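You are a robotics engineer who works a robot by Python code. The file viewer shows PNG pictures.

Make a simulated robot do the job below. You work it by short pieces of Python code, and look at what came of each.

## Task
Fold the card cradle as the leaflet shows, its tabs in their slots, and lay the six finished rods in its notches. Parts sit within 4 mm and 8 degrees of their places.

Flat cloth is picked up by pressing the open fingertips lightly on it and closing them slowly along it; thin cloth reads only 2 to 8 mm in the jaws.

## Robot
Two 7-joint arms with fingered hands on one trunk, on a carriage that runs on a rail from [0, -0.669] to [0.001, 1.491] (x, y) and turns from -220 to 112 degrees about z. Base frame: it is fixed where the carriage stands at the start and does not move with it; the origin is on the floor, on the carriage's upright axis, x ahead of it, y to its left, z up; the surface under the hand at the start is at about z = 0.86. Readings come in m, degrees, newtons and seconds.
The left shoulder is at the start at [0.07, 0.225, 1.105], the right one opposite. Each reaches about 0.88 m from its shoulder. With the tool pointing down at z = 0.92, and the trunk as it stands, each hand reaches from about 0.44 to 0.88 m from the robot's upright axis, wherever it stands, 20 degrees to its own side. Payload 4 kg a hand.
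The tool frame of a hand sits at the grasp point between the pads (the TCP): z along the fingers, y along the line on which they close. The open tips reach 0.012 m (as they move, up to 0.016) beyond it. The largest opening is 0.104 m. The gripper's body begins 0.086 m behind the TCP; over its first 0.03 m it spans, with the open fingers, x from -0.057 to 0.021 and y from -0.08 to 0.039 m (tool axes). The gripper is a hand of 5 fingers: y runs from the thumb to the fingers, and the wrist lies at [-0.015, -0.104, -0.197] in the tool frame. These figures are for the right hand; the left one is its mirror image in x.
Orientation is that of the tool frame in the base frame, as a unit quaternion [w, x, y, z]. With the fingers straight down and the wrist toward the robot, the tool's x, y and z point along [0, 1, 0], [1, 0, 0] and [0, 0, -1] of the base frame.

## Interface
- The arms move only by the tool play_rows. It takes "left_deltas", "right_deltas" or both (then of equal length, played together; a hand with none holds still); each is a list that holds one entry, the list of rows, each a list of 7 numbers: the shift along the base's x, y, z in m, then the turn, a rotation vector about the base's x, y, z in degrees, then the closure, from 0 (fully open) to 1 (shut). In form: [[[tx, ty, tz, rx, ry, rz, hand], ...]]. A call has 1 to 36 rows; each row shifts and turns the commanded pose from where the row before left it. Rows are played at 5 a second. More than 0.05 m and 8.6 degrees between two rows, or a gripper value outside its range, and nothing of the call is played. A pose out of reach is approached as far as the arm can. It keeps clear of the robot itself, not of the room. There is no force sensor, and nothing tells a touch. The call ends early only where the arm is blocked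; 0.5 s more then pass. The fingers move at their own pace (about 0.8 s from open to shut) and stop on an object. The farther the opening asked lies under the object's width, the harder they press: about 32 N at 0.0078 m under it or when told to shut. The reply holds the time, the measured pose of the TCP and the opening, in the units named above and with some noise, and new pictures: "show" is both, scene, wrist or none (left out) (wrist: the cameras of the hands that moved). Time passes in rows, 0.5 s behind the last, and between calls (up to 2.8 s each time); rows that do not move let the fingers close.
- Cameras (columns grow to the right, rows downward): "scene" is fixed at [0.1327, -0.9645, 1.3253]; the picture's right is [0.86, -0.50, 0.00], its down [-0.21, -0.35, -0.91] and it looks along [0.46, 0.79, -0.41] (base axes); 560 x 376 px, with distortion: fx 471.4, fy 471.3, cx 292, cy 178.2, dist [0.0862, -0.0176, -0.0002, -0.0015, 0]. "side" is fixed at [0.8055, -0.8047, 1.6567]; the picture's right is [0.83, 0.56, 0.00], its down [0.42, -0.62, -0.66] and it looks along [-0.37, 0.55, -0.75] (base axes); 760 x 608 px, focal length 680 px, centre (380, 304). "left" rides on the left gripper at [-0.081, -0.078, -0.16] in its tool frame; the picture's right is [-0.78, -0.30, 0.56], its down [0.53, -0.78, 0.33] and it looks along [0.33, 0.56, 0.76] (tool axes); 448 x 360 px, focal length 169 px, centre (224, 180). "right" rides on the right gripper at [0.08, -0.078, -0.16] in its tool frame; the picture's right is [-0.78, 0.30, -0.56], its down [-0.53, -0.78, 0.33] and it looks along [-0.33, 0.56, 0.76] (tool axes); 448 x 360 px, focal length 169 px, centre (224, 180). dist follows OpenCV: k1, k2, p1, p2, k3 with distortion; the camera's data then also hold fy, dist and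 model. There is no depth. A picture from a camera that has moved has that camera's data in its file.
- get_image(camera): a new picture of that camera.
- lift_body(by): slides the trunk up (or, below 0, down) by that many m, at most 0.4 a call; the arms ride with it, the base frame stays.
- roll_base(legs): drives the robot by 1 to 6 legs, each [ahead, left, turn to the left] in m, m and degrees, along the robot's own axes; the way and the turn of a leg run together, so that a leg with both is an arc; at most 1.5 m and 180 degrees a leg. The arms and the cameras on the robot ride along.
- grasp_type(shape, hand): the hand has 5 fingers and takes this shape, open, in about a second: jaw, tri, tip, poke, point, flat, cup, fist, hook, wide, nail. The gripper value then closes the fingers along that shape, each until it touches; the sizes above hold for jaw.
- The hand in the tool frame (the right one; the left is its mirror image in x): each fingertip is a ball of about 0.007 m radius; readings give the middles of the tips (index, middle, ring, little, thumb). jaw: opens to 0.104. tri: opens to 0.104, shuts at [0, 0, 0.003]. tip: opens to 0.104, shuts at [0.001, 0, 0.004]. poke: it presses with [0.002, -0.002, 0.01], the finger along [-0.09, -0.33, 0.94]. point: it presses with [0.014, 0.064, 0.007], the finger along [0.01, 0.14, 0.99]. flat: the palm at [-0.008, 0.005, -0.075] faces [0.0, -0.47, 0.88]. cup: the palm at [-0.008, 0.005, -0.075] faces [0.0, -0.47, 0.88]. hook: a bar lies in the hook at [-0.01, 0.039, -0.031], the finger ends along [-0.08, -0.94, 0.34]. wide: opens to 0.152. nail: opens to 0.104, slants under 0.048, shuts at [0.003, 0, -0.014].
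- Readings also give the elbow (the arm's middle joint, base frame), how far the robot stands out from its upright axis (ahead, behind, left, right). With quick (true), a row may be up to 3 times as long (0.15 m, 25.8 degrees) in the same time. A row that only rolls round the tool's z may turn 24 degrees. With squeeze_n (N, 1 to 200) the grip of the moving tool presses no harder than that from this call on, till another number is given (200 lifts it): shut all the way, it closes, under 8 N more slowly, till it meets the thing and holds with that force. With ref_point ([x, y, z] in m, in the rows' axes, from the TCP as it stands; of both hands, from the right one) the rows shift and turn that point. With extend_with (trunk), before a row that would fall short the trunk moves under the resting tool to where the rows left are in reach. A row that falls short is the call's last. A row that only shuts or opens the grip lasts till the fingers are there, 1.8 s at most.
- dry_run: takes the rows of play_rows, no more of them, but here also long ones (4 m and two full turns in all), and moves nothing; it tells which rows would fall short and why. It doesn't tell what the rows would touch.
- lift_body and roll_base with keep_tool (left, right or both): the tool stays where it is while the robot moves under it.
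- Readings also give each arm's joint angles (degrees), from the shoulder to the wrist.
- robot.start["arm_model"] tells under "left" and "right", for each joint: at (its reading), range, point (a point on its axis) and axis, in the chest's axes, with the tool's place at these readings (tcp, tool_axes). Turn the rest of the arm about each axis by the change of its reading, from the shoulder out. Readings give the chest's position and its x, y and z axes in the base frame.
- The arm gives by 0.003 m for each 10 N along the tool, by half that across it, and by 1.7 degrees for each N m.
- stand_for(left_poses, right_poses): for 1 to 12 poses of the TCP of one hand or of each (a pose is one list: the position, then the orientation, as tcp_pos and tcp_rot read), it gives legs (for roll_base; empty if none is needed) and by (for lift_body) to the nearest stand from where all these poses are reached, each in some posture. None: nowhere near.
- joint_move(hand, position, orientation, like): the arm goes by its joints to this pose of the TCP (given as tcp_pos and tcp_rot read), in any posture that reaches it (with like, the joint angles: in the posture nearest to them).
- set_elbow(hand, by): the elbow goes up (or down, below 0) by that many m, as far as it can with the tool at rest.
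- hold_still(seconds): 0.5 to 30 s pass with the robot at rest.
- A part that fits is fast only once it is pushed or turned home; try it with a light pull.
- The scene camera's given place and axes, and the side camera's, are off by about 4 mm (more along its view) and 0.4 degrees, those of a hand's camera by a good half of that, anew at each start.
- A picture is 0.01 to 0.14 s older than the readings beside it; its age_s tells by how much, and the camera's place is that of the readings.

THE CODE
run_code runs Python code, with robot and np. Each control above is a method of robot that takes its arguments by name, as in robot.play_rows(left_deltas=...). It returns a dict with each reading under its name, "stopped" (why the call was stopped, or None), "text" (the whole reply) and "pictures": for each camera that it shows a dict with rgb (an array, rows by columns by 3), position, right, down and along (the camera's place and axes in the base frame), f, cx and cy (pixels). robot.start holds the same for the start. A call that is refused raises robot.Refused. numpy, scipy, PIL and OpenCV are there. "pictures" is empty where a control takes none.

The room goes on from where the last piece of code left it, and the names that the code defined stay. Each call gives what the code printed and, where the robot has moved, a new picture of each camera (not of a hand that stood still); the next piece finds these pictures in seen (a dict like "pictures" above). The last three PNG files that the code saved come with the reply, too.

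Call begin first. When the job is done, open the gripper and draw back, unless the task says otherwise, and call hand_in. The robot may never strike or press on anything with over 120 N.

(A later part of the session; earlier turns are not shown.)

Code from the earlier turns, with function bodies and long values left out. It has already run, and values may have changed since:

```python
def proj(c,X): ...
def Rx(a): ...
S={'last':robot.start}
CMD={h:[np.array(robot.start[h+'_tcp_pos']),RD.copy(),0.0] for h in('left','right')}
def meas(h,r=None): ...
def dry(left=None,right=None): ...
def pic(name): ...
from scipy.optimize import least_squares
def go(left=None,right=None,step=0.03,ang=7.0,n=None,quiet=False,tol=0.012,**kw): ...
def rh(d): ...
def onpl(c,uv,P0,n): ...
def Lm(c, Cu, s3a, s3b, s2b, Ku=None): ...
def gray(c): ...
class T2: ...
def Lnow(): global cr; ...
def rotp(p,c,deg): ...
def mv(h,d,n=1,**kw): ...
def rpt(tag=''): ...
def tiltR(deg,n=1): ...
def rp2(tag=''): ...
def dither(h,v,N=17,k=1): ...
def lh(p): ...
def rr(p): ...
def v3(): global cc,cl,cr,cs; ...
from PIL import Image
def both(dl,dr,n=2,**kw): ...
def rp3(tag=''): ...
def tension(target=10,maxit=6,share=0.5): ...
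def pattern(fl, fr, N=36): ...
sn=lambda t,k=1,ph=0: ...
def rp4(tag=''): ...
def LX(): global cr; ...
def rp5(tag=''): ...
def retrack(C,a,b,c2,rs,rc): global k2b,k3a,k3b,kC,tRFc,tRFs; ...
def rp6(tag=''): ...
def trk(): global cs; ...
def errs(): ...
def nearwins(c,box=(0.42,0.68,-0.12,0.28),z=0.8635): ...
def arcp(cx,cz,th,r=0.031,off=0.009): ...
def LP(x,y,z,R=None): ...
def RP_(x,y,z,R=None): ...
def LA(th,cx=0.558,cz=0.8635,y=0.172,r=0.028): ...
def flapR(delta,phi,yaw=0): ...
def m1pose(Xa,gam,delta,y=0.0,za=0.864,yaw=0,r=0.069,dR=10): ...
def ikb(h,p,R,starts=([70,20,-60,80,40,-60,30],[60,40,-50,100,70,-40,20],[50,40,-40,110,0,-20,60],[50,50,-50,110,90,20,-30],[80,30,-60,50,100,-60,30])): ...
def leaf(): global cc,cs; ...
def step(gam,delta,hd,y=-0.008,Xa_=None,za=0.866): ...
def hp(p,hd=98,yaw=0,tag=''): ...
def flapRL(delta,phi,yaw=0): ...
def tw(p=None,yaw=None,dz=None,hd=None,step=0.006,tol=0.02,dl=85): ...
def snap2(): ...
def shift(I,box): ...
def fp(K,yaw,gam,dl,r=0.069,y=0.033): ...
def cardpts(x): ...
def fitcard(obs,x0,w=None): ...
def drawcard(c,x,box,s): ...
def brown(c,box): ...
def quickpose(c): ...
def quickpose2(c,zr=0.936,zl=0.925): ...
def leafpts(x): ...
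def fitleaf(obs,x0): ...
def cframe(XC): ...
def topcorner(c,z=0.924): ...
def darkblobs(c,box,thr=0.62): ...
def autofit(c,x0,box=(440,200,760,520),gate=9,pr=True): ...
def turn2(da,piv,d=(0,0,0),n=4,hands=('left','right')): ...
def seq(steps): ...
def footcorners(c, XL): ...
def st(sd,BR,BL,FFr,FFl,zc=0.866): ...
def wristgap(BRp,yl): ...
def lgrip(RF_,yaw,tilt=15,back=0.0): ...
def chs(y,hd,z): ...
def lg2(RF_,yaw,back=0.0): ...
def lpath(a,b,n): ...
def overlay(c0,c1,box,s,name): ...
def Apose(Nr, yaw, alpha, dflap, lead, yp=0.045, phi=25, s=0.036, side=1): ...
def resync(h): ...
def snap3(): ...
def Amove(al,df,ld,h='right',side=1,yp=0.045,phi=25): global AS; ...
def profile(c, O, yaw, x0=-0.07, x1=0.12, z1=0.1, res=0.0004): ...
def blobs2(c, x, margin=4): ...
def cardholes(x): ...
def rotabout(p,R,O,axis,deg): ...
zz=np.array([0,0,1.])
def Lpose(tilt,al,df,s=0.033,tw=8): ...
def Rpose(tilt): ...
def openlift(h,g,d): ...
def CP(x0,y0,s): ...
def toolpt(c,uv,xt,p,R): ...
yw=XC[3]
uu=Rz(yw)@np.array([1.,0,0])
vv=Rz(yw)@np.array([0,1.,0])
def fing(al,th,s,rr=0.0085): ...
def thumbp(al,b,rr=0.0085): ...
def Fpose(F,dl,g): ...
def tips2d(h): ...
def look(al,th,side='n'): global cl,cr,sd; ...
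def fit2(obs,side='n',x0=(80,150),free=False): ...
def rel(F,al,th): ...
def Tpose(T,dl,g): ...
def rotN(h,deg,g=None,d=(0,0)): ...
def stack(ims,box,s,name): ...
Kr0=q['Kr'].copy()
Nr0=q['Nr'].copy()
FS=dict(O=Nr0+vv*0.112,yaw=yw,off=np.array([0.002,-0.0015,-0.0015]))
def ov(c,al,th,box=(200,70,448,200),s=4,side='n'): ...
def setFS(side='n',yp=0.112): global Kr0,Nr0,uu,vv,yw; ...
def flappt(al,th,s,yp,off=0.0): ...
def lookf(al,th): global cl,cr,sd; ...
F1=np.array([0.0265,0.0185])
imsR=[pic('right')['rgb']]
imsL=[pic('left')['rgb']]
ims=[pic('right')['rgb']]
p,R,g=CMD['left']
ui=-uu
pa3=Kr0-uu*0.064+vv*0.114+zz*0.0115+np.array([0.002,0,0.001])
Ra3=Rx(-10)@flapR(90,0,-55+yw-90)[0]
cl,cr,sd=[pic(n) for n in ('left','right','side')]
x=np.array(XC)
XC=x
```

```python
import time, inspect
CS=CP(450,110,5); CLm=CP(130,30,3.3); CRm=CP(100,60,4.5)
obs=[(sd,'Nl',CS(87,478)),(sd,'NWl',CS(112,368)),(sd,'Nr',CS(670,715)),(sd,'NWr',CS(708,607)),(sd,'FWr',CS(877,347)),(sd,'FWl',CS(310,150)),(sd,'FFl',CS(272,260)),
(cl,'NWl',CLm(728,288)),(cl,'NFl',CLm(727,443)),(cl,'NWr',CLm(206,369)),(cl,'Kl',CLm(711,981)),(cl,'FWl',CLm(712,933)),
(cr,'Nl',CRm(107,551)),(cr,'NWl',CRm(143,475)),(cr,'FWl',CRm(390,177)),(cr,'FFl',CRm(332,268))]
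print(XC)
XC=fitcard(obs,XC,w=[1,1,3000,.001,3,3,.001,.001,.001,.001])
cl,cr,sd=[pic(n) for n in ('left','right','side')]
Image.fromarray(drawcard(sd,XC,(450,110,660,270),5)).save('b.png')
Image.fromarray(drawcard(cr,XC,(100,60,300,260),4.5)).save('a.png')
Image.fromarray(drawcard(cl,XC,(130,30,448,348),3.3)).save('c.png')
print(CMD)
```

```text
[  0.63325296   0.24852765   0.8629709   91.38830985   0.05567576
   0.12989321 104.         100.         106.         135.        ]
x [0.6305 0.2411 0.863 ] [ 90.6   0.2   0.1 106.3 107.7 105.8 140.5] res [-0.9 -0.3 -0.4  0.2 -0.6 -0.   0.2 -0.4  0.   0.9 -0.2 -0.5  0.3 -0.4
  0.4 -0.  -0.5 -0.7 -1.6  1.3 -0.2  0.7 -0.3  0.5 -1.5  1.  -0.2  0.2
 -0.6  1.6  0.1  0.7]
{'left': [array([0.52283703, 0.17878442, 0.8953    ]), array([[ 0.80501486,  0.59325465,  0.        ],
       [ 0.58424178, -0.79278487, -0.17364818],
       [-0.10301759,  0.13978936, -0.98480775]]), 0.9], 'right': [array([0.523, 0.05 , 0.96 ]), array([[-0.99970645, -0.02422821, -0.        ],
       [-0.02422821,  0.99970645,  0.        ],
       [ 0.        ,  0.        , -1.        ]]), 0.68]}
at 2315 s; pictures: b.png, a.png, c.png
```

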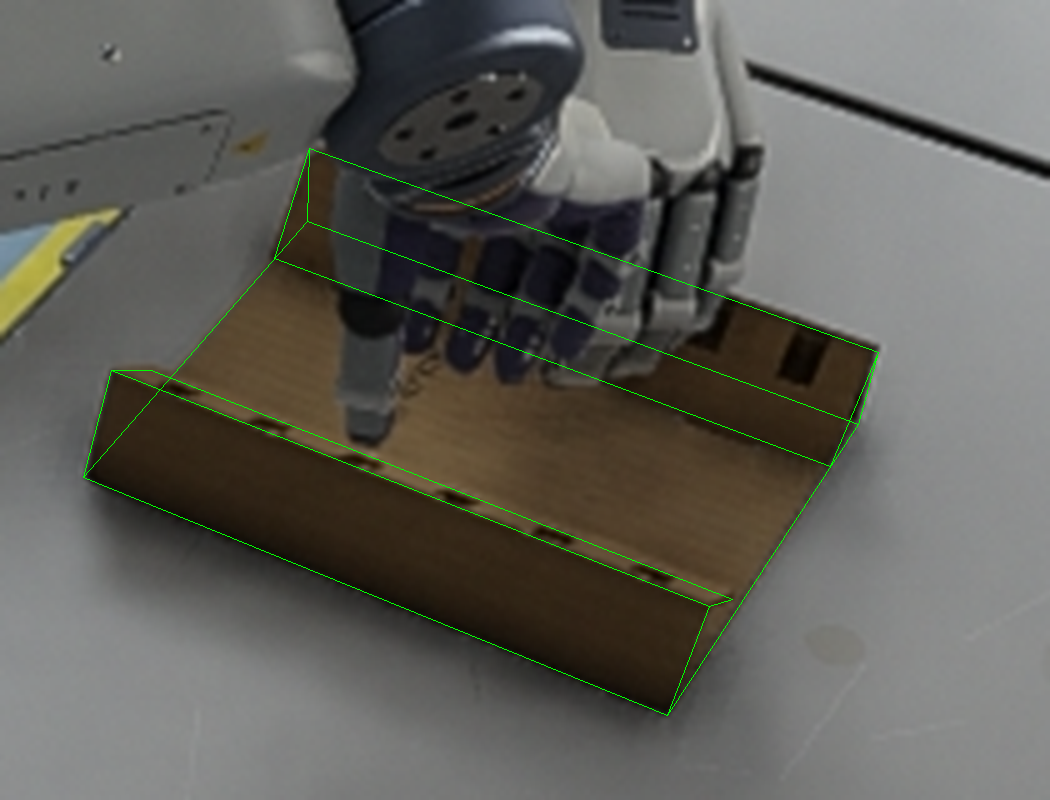

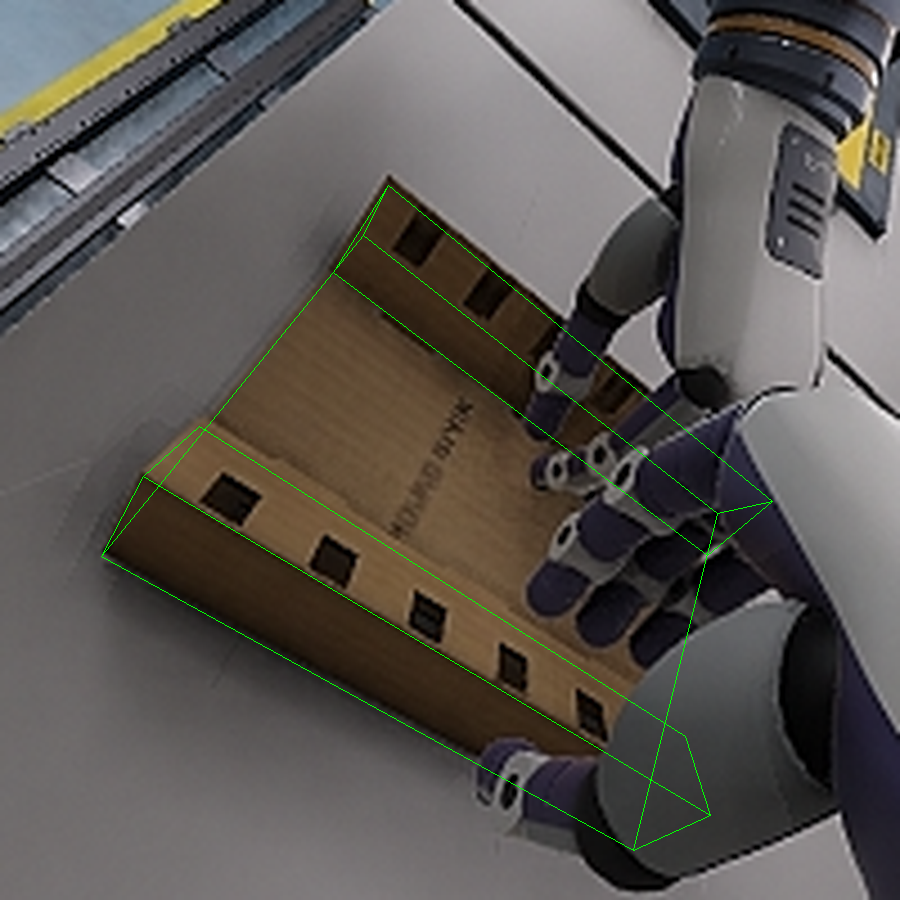

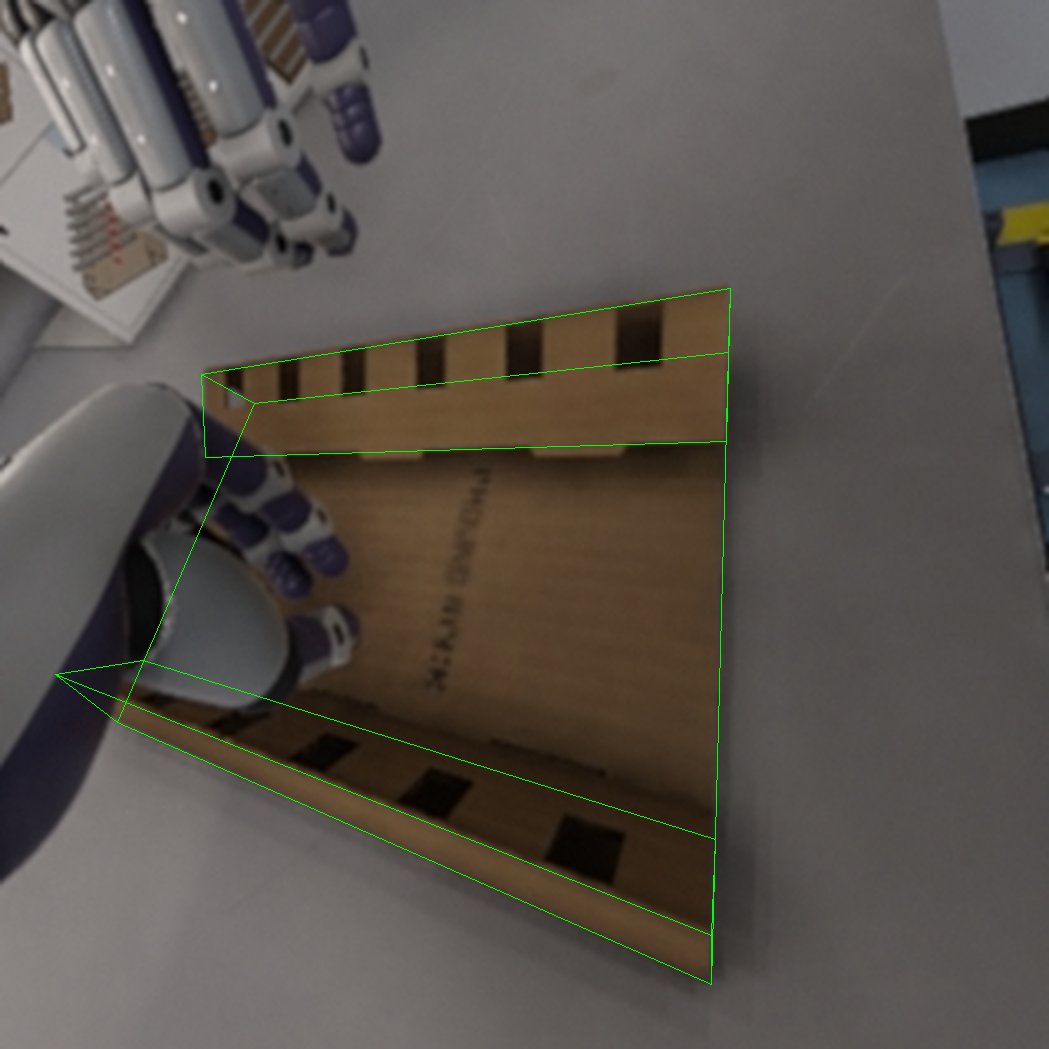

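```python
setFS('n'); FS['off']=np.array([0.002,-0.0015,-0.0018])
print(Nr0,Kr0,yw,FS)
pa3=Kr0-uu*0.064+vv*0.114+zz*0.0115+np.array([0.002,0,0.001])
Ra3=Rx(-10)@flapR(90,0,-55+yw-90)[0]
print(pa3,CMD['left'][0])
go(left=(pa3+[0,-0.002,0.012],Ra3,0.9),n=2,quiet=True)
def tipz(h):
    p,R=meas(h); T=p+np.array(S['last'][h+'_fingertips'])@R.T
    return np.round(np.c_[(T-Nr0)@uu,(T-Nr0)@vv,T[:,2]-0.8628]*1000,1).tolist()
print(tipz('left'),errs())
for al,th,s in [(100,225,0.03),(90,228,0.026),(80,228,0.024),(72,230,0.022),(72,233,0.022)]:
    F=fing(al,th,s); T=thumbp(al,0.024); tip=fing(al,th,0.047,0)
    print(al,th,np.round(F,4),np.round(T,4),np.round(tip,4),'dist',np.linalg.norm(F-T), np.degrees(np.arctan2(*(F-T))))
```

```text
[0.63252742 0.06006887 0.8628    ] [0.63047571 0.24105712 0.8628    ] 90.64931247051378 {'O': array([0.52053461, 0.05879965, 0.8628    ]), 'yaw': np.float64(90.64931247051378), 'off': array([ 0.002 , -0.0015, -0.0018])}
[0.5192083  0.17576934 0.8753    ] [0.52283703 0.17878442 0.8953    ]
[[102.3, 111.2, 21.4], [111.9, 96.7, 19.8], [121.8, 83.0, 21.8], [130.9, 69.8, 32.8], [125.6, 120.1, 18.0]] [array([-0.8,  1.2, -1.2]), array([-0.4,  1.4,  3.7])]
100 225 [0.0345 0.0262] [-0.0042  0.0251] [0.0405 0.0081] dist 0.03873431698033947 88.45000304758624
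90 228 [0.0237 0.0284] [-0.0085  0.024 ] [0.0314 0.0071] dist 0.0325086229205586 82.28196846401639
80 228 [0.0151 0.0292] [-0.0125  0.0222] [0.0242 0.0064] dist 0.028507748937402263 75.67241787972863
72 230 [0.0077 0.0286] [-0.0155  0.0202] [0.0172 0.0039] dist 0.024634953575982752 70.17135827610127
72 233 [0.007  0.0275] [-0.0155  0.0202] [0.0153 0.0024] dist 0.023699431793406122 72.08239031343197
at 2316 s; pictures: scene, left, side
```

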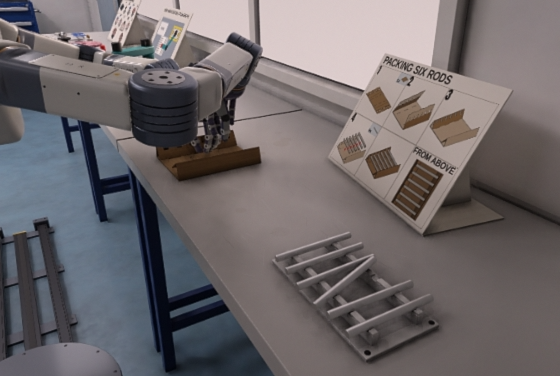

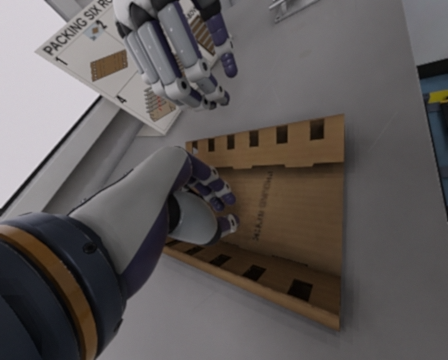

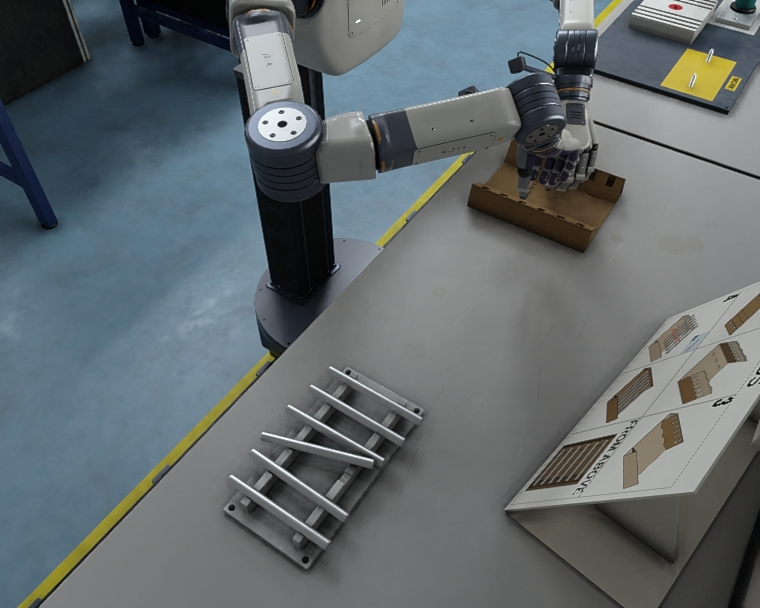

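```python
mv('left',[0,0,-0.008],n=2); print(tipz('left'),errs())
mv('left',[0,0,-0.005],n=2); print(tipz('left'),errs())
mv('left',[0,0,-0.003],n=2); print(tipz('left'),errs())
for F,dl,g in [((0.05,0.055),100,0.68),((0.024,0.028),92,0.75),((0.008,0.027),80,0.85),((0.008,0.027),70,0.85)]:
    dry(right=Fpose(F,dl,g))
```

```text
[[101.8, 111.7, 14.1], [111.4, 97.2, 12.5], [121.3, 83.5, 14.5], [130.4, 70.4, 25.5], [125.1, 120.6, 10.7]] [array([-1.3,  0.7, -0.5]), array([-0.4,  1.4,  3.7])]
[[102.4, 111.3, 11.9], [112.0, 96.8, 10.3], [121.9, 83.1, 12.3], [131.0, 70.0, 23.3], [125.7, 120.2, 8.5]] [array([-0.9,  1.3,  2.3]), array([-0.7,  1.5,  4. ])]
[[102.2, 111.2, 11.4], [111.8, 96.7, 9.8], [121.7, 83.0, 11.8], [130.8, 69.8, 22.8], [125.5, 120.1, 8.0]] [array([-0.8,  1.1,  4.8]), array([-1.9,  2.7,  3.6])]
every row is in reach
right fingertips at the last pose, as now bent (base frame): [[0.515, 0.11, 0.918], [0.532, 0.11, 0.918], [0.548, 0.112, 0.922], [0.564, 0.116, 0.933], [0.522, 0.063, 0.927]]
every row is in reach
right fingertips at the last pose, as now bent (base frame): [[0.515, 0.088, 0.891], [0.532, 0.088, 0.891], [0.548, 0.089, 0.895], [0.564, 0.091, 0.907], [0.522, 0.04, 0.894]]
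every row is in reach
right fingertips at the last pose, as now bent (base frame): [[0.516, 0.077, 0.892], [0.533, 0.077, 0.892], [0.549, 0.077, 0.896], [0.565, 0.077, 0.908], [0.522, 0.029, 0.884]]
every row is in reach
right fingertips at the last pose, as now bent (base frame): [[0.516, 0.076, 0.893], [0.533, 0.077, 0.893], [0.549, 0.076, 0.897], [0.565, 0.073, 0.909], [0.522, 0.031, 0.878]]
at 2319 s; pictures: scene, left, side
```

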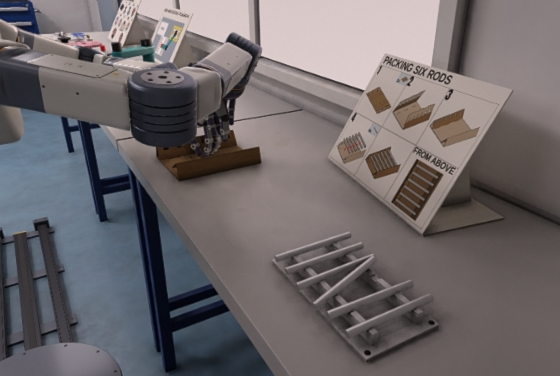

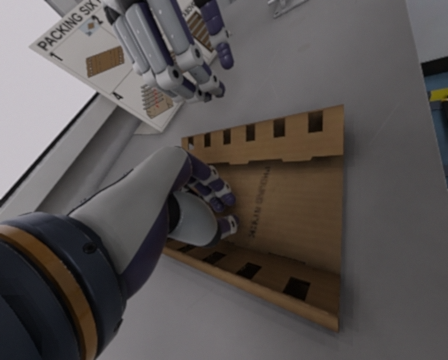

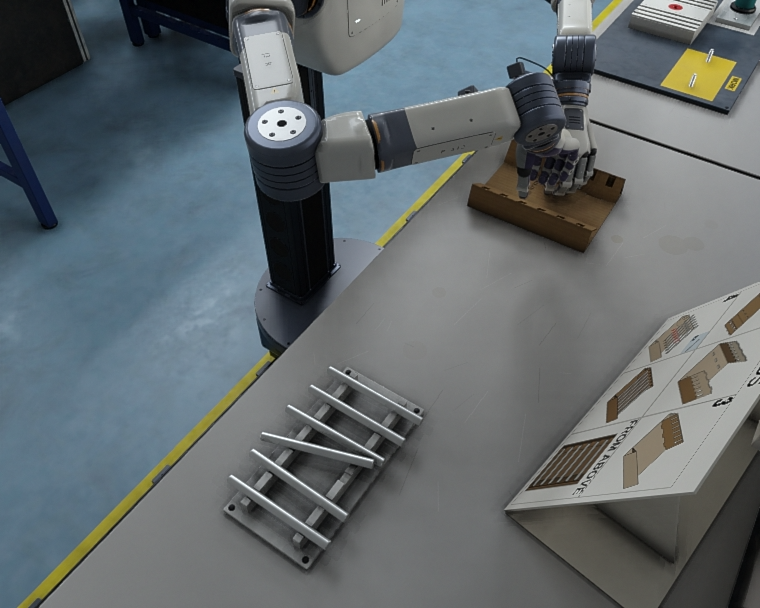

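```python
mv('left',[0,0,-0.001],n=1)
go(right=Fpose((0.044,0.052),95,0.68),quiet=True,tol=0.02); print(tips2d('right'),errs())
for al,th,s in [(106,208,.026),(106,214,.025),(102,222,.025),(94,226,.025)]:
    F=fing(al,th,s); go(right=Fpose(F,95,0.68),n=2,quiet=True,tol=0.02); print(al,th,np.round(F*1000,1),tips2d('right'),errs())
look(94,226)
```

```text
[[44.9, 53.2], [44.5, 53.0], [47.0, 56.2], [48.3, 68.1], [-3.2, 57.3]] [array([-0.6,  0. ,  7. ]), array([0.4, 2.2, 2.3])]
106 208 [38.5 35.7] [[39.6, 36.9], [39.2, 36.7], [41.7, 39.9], [43.1, 51.9], [-8.5, 41.0]] [array([-0.6,  0. ,  6.7]), array([0.3, 2.4, 2.3])]
106 214 [37.1 33.4] [[37.5, 33.9], [37.1, 33.7], [39.7, 36.9], [41.0, 48.9], [-10.6, 38.0]] [array([-0.7,  0.1,  6.5]), array([-0.9,  1.7,  1.5])]
102 222 [33.  30.7] [[34.5, 32.3], [34.1, 32.1], [36.6, 35.3], [38.0, 47.3], [-13.6, 36.4]] [array([-0.7,  0.3,  6.7]), array([-0.3,  2.8,  2.7])]
94 226 [26.4 29.8] [[26.9, 30.9], [28.3, 29.8], [29.1, 34.0], [30.4, 45.9], [-21.2, 34.9]] [array([-0.3,  0.7,  6.6]), array([-0.7,  1.8,  2.1])]
at 2324 s; pictures: scene, right, side, b.png, a.png, c.png
```

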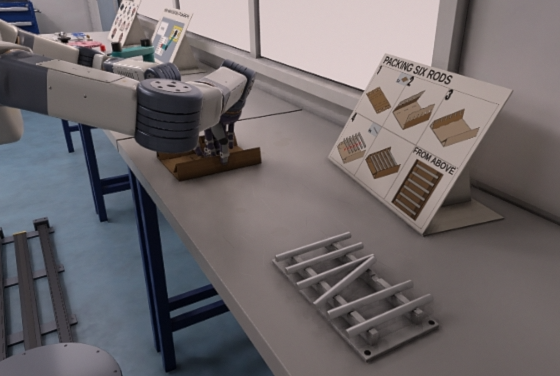

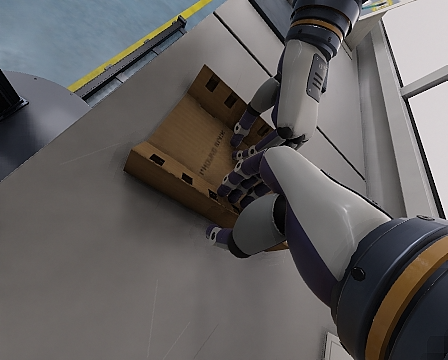

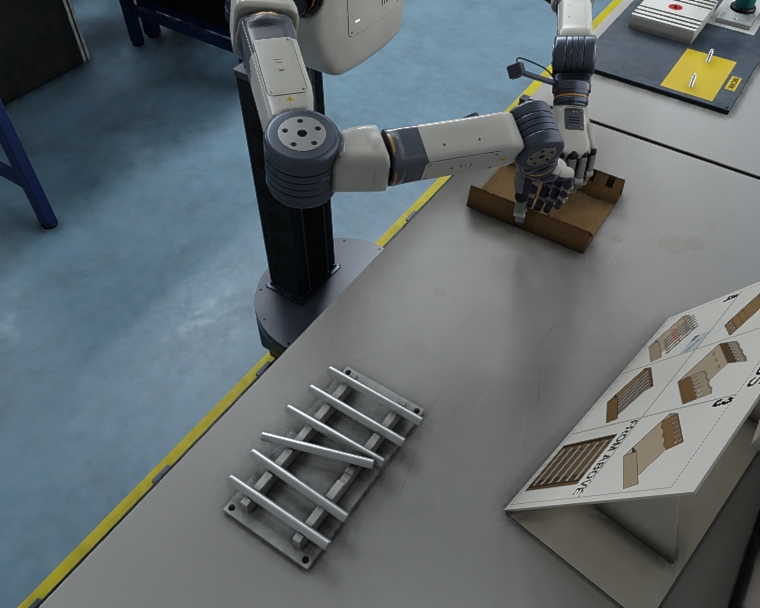

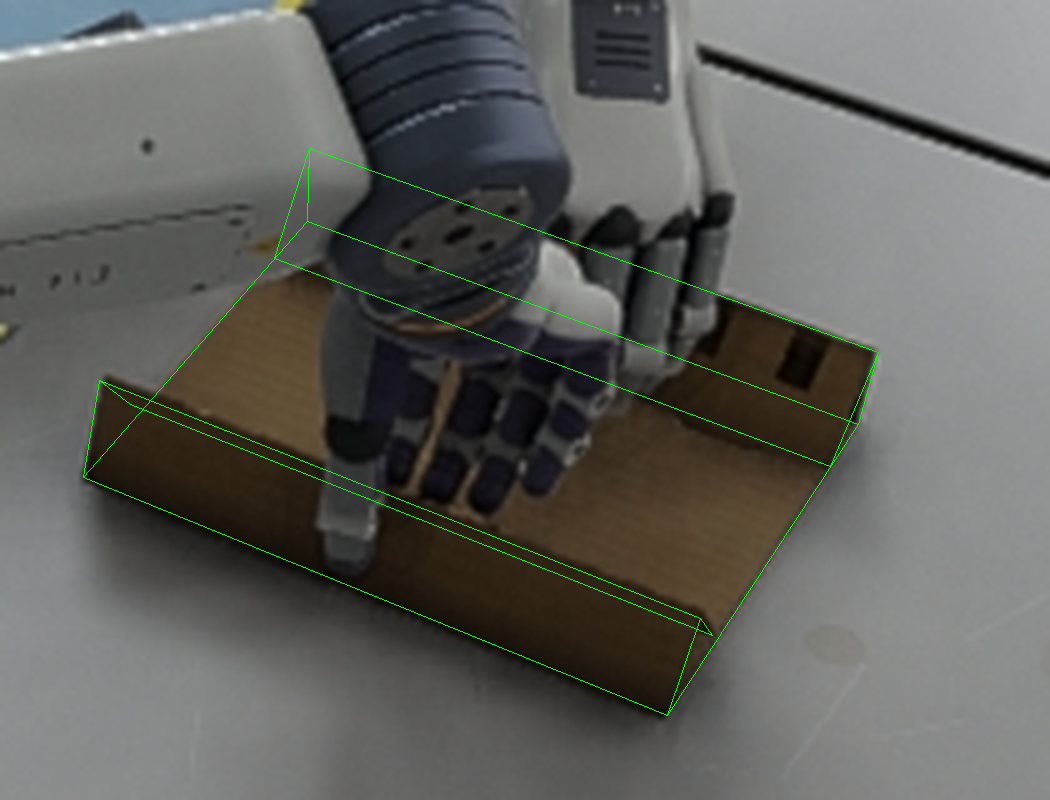

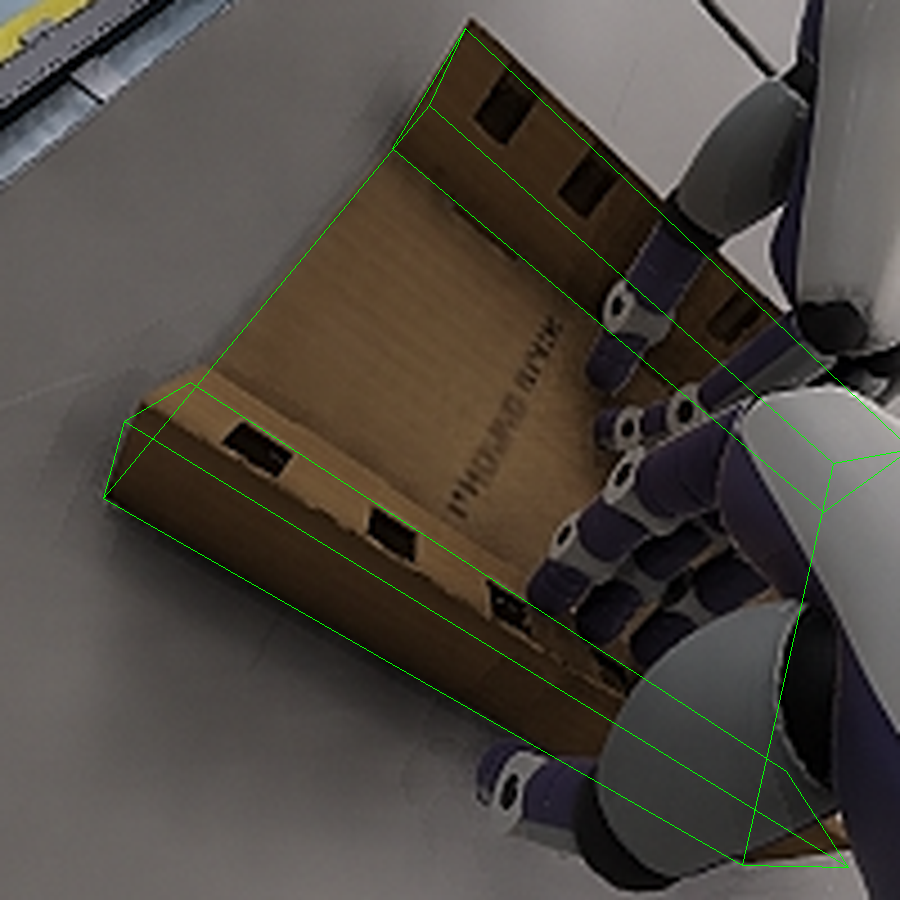

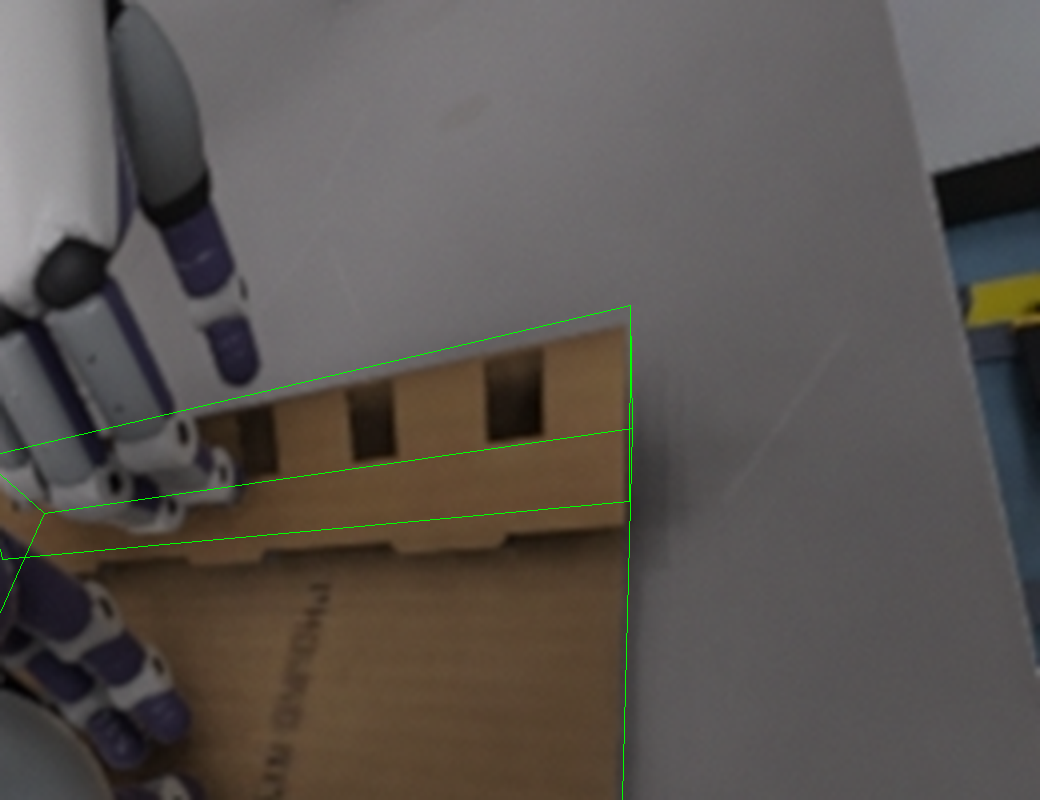

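```python
def fitang(c,nw,nf,box=(188,20,4),side='n',end='l'):
    m=CP(*box); i=6 if side=='n' else 8; ks=('NW','NF') if side=='n' else ('FW','FF')
    def f(a):
        x=np.array(XC); x[i]=a[0]; x[i+1]=a[1]-a[0]; q=cardpts(x)
        return np.r_[proj(c,q[ks[0]+end])-np.array(m(*nw)),proj(c,q[ks[1]+end])-np.array(m(*nf))]
    s=least_squares(f,[100,225]); print('alpha,theta',np.round(s.x,1),'beta',round(s.x[1]-s.x[0],1),np.round(s.fun,1)); return s.x
fitang(cl,(623,328),(621,524))
for F in [(0.022,0.0295),(0.018,0.029)]:
    go(right=Fpose(F,95,0.68),n=2,quiet=True,tol=0.02); print(F,tips2d('right'),errs())
look(88,228)
```

```text
alpha,theta [103.4 204.9] beta 101.5 [ 1.5  0.2  1.3 -0.1]
(0.022, 0.0295) [[24.6, 30.6], [24.4, 30.7], [26.7, 33.7], [28.1, 45.6], [-23.5, 34.6]] [array([-0.3,  0.4,  6.8]), array([-0.2,  3.9,  2.2])]
(0.018, 0.029) [[21.0, 30.6], [20.8, 30.7], [23.1, 33.7], [24.4, 45.7], [-27.1, 34.4]] [array([-1.4, -0.8,  6.9]), array([-0.4,  4.3,  2.6])]
at 2326 s; pictures: scene, right, side, b.png, a.png, c.png
```

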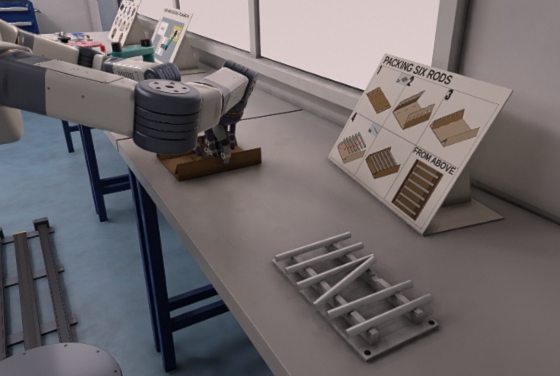

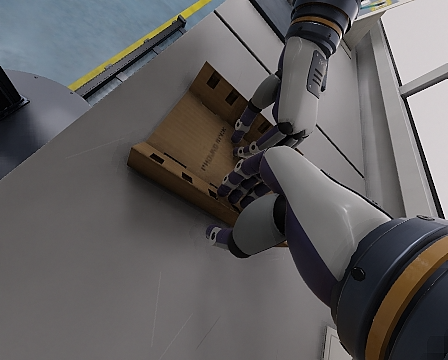

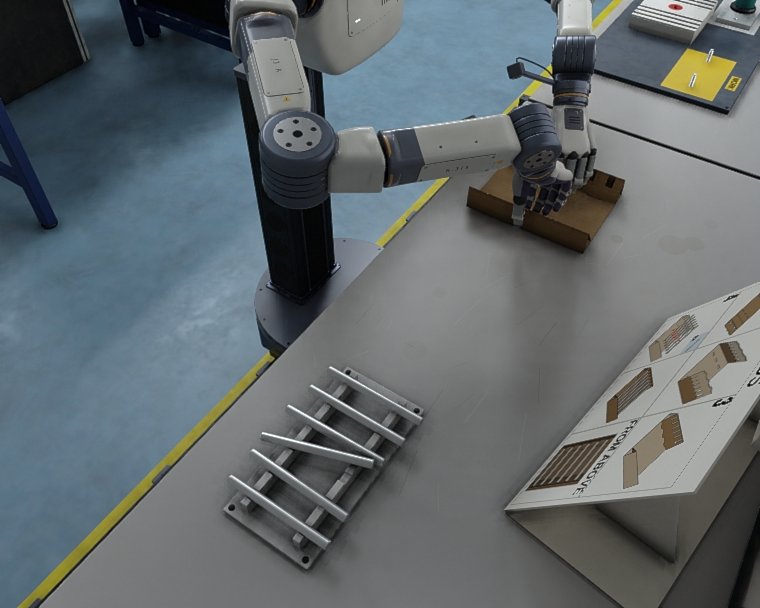

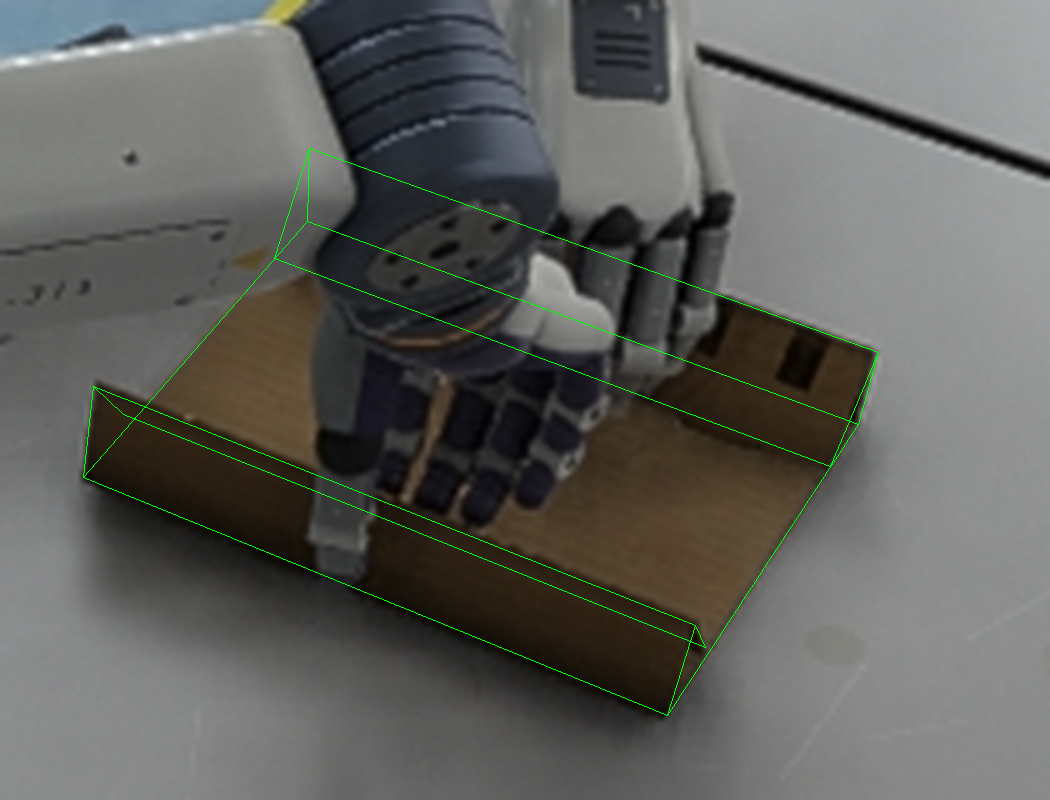

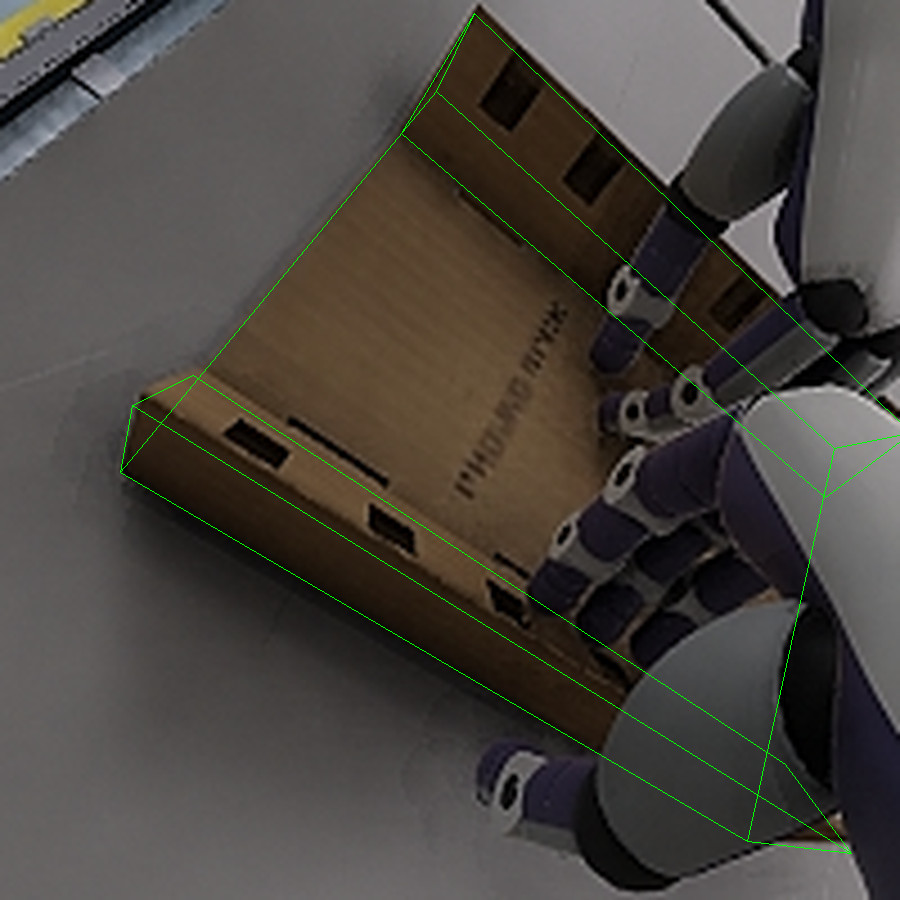

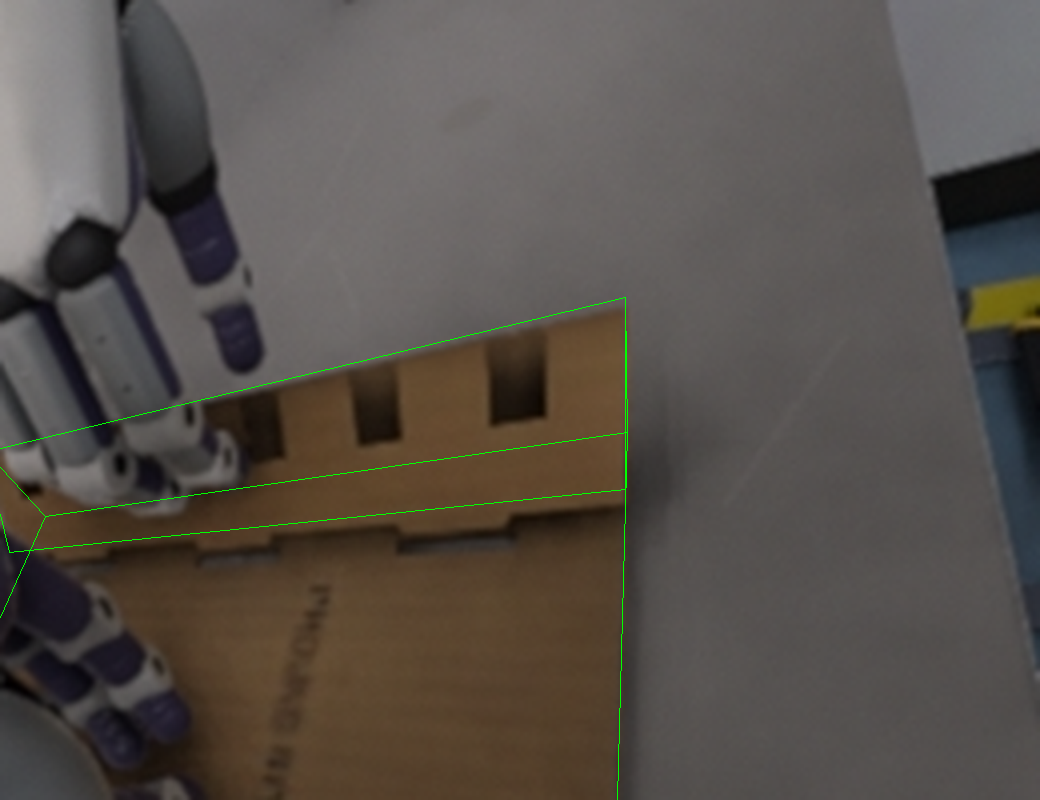

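```python
for F in [(0.0145,0.029),(0.011,0.029)]:
    go(right=Fpose(F,93,0.68),n=2,quiet=True,tol=0.02); print(F,tips2d('right'),errs())
look(82,235)
```

```text
(0.0145, 0.029) [[17.1, 33.0], [16.9, 33.0], [19.0, 36.0], [19.9, 47.9], [-31.2, 35.2]] [array([-1.2, -1. ,  6.6]), array([0.8, 3.9, 5. ])]
(0.011, 0.029) [[13.9, 31.0], [14.7, 31.2], [15.9, 34.0], [16.8, 45.9], [-34.4, 33.4]] [array([-0.5, -1.9,  6.3]), array([-0.8,  4.2,  3.1])]
at 2328 s; pictures: scene, right, side, b.png, a.png, c.png
```

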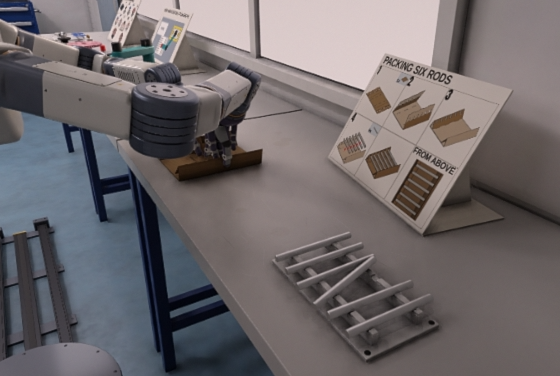

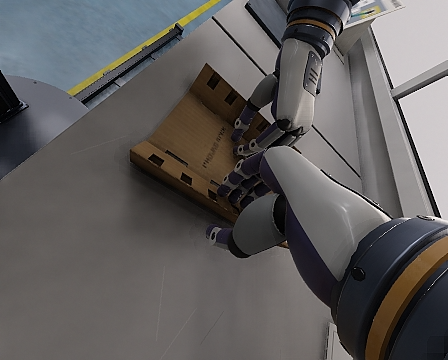

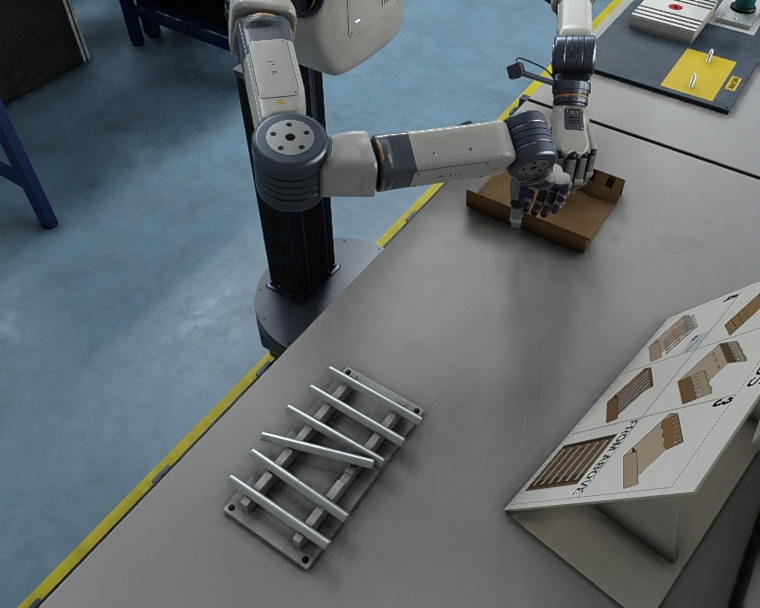

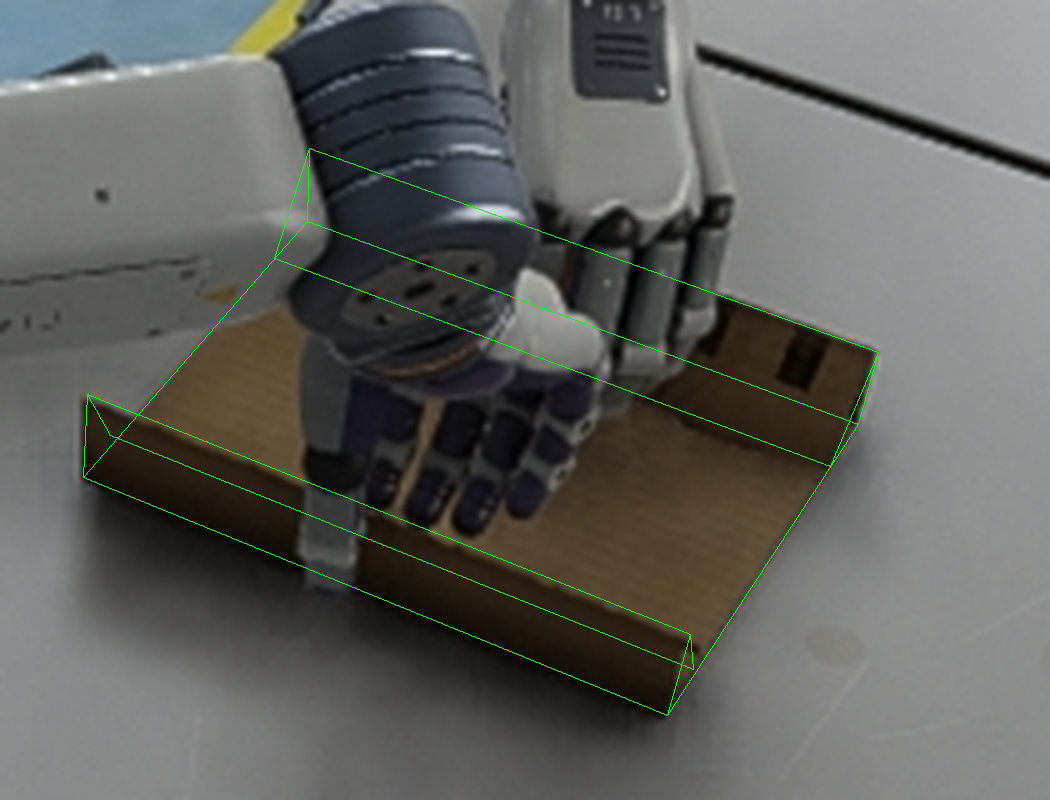

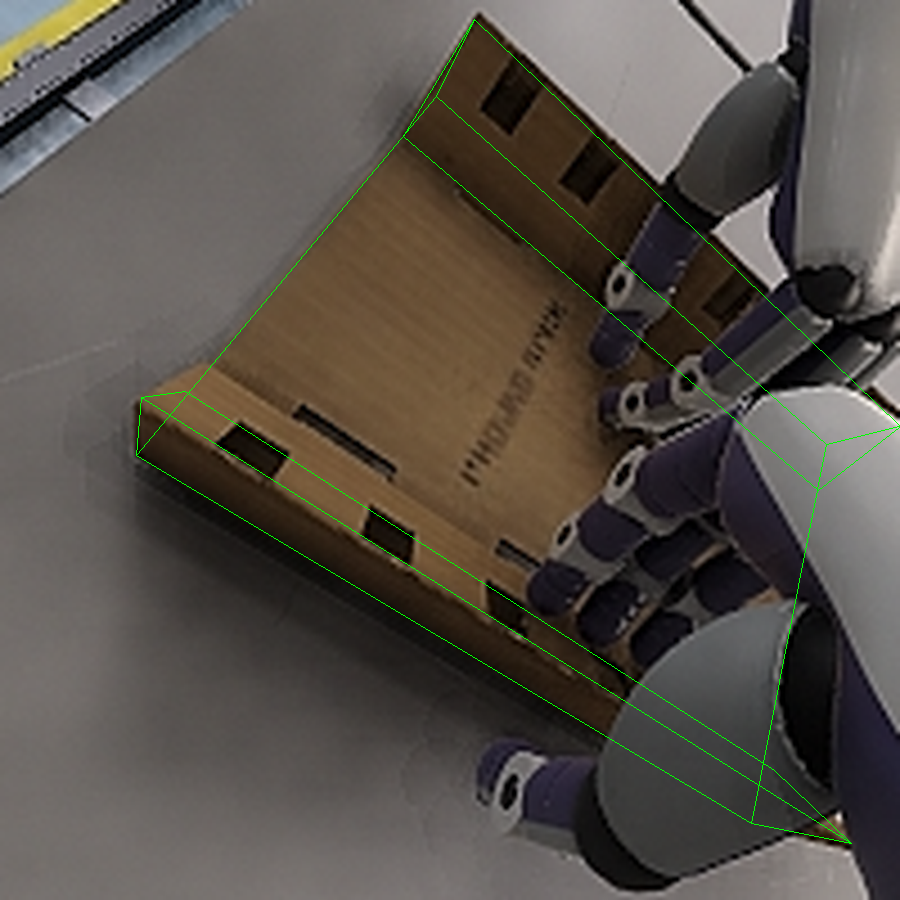

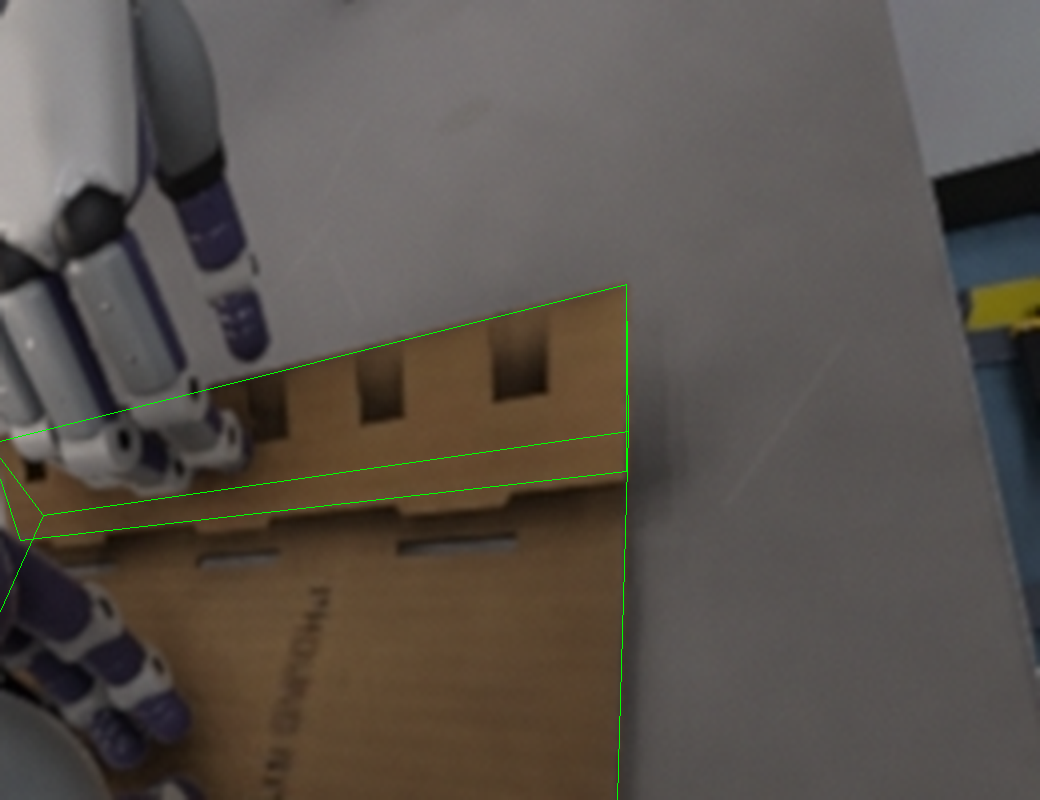

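```python
fitang(cr,(138,403),(197,366),box=(100,60,4.5))
for F in [(0.0105,0.027),(0.010,0.025)]:
    go(right=Fpose(F,93,0.68),n=2,quiet=True,tol=0.02); print(F,tips2d('right'),errs())
look(79,232)
```

```text
alpha,theta [ 80.1 224. ] beta 143.9 [-0.3 -0.2  0.5  0.3]
(0.0105, 0.027) [[12.9, 30.6], [12.0, 30.3], [14.9, 33.7], [15.8, 45.7], [-35.4, 33.0]] [array([-0.7, -1.9,  6.3]), array([-0.7,  3.7,  4.7])]
(0.01, 0.025) [[13.4, 30.2], [12.8, 30.3], [15.4, 33.4], [16.3, 45.4], [-34.9, 32.4]] [array([-0.6, -1.7,  6.5]), array([-0.5,  4.7,  6.2])]
at 2329 s; pictures: scene, side, b.png, a.png, c.png
```

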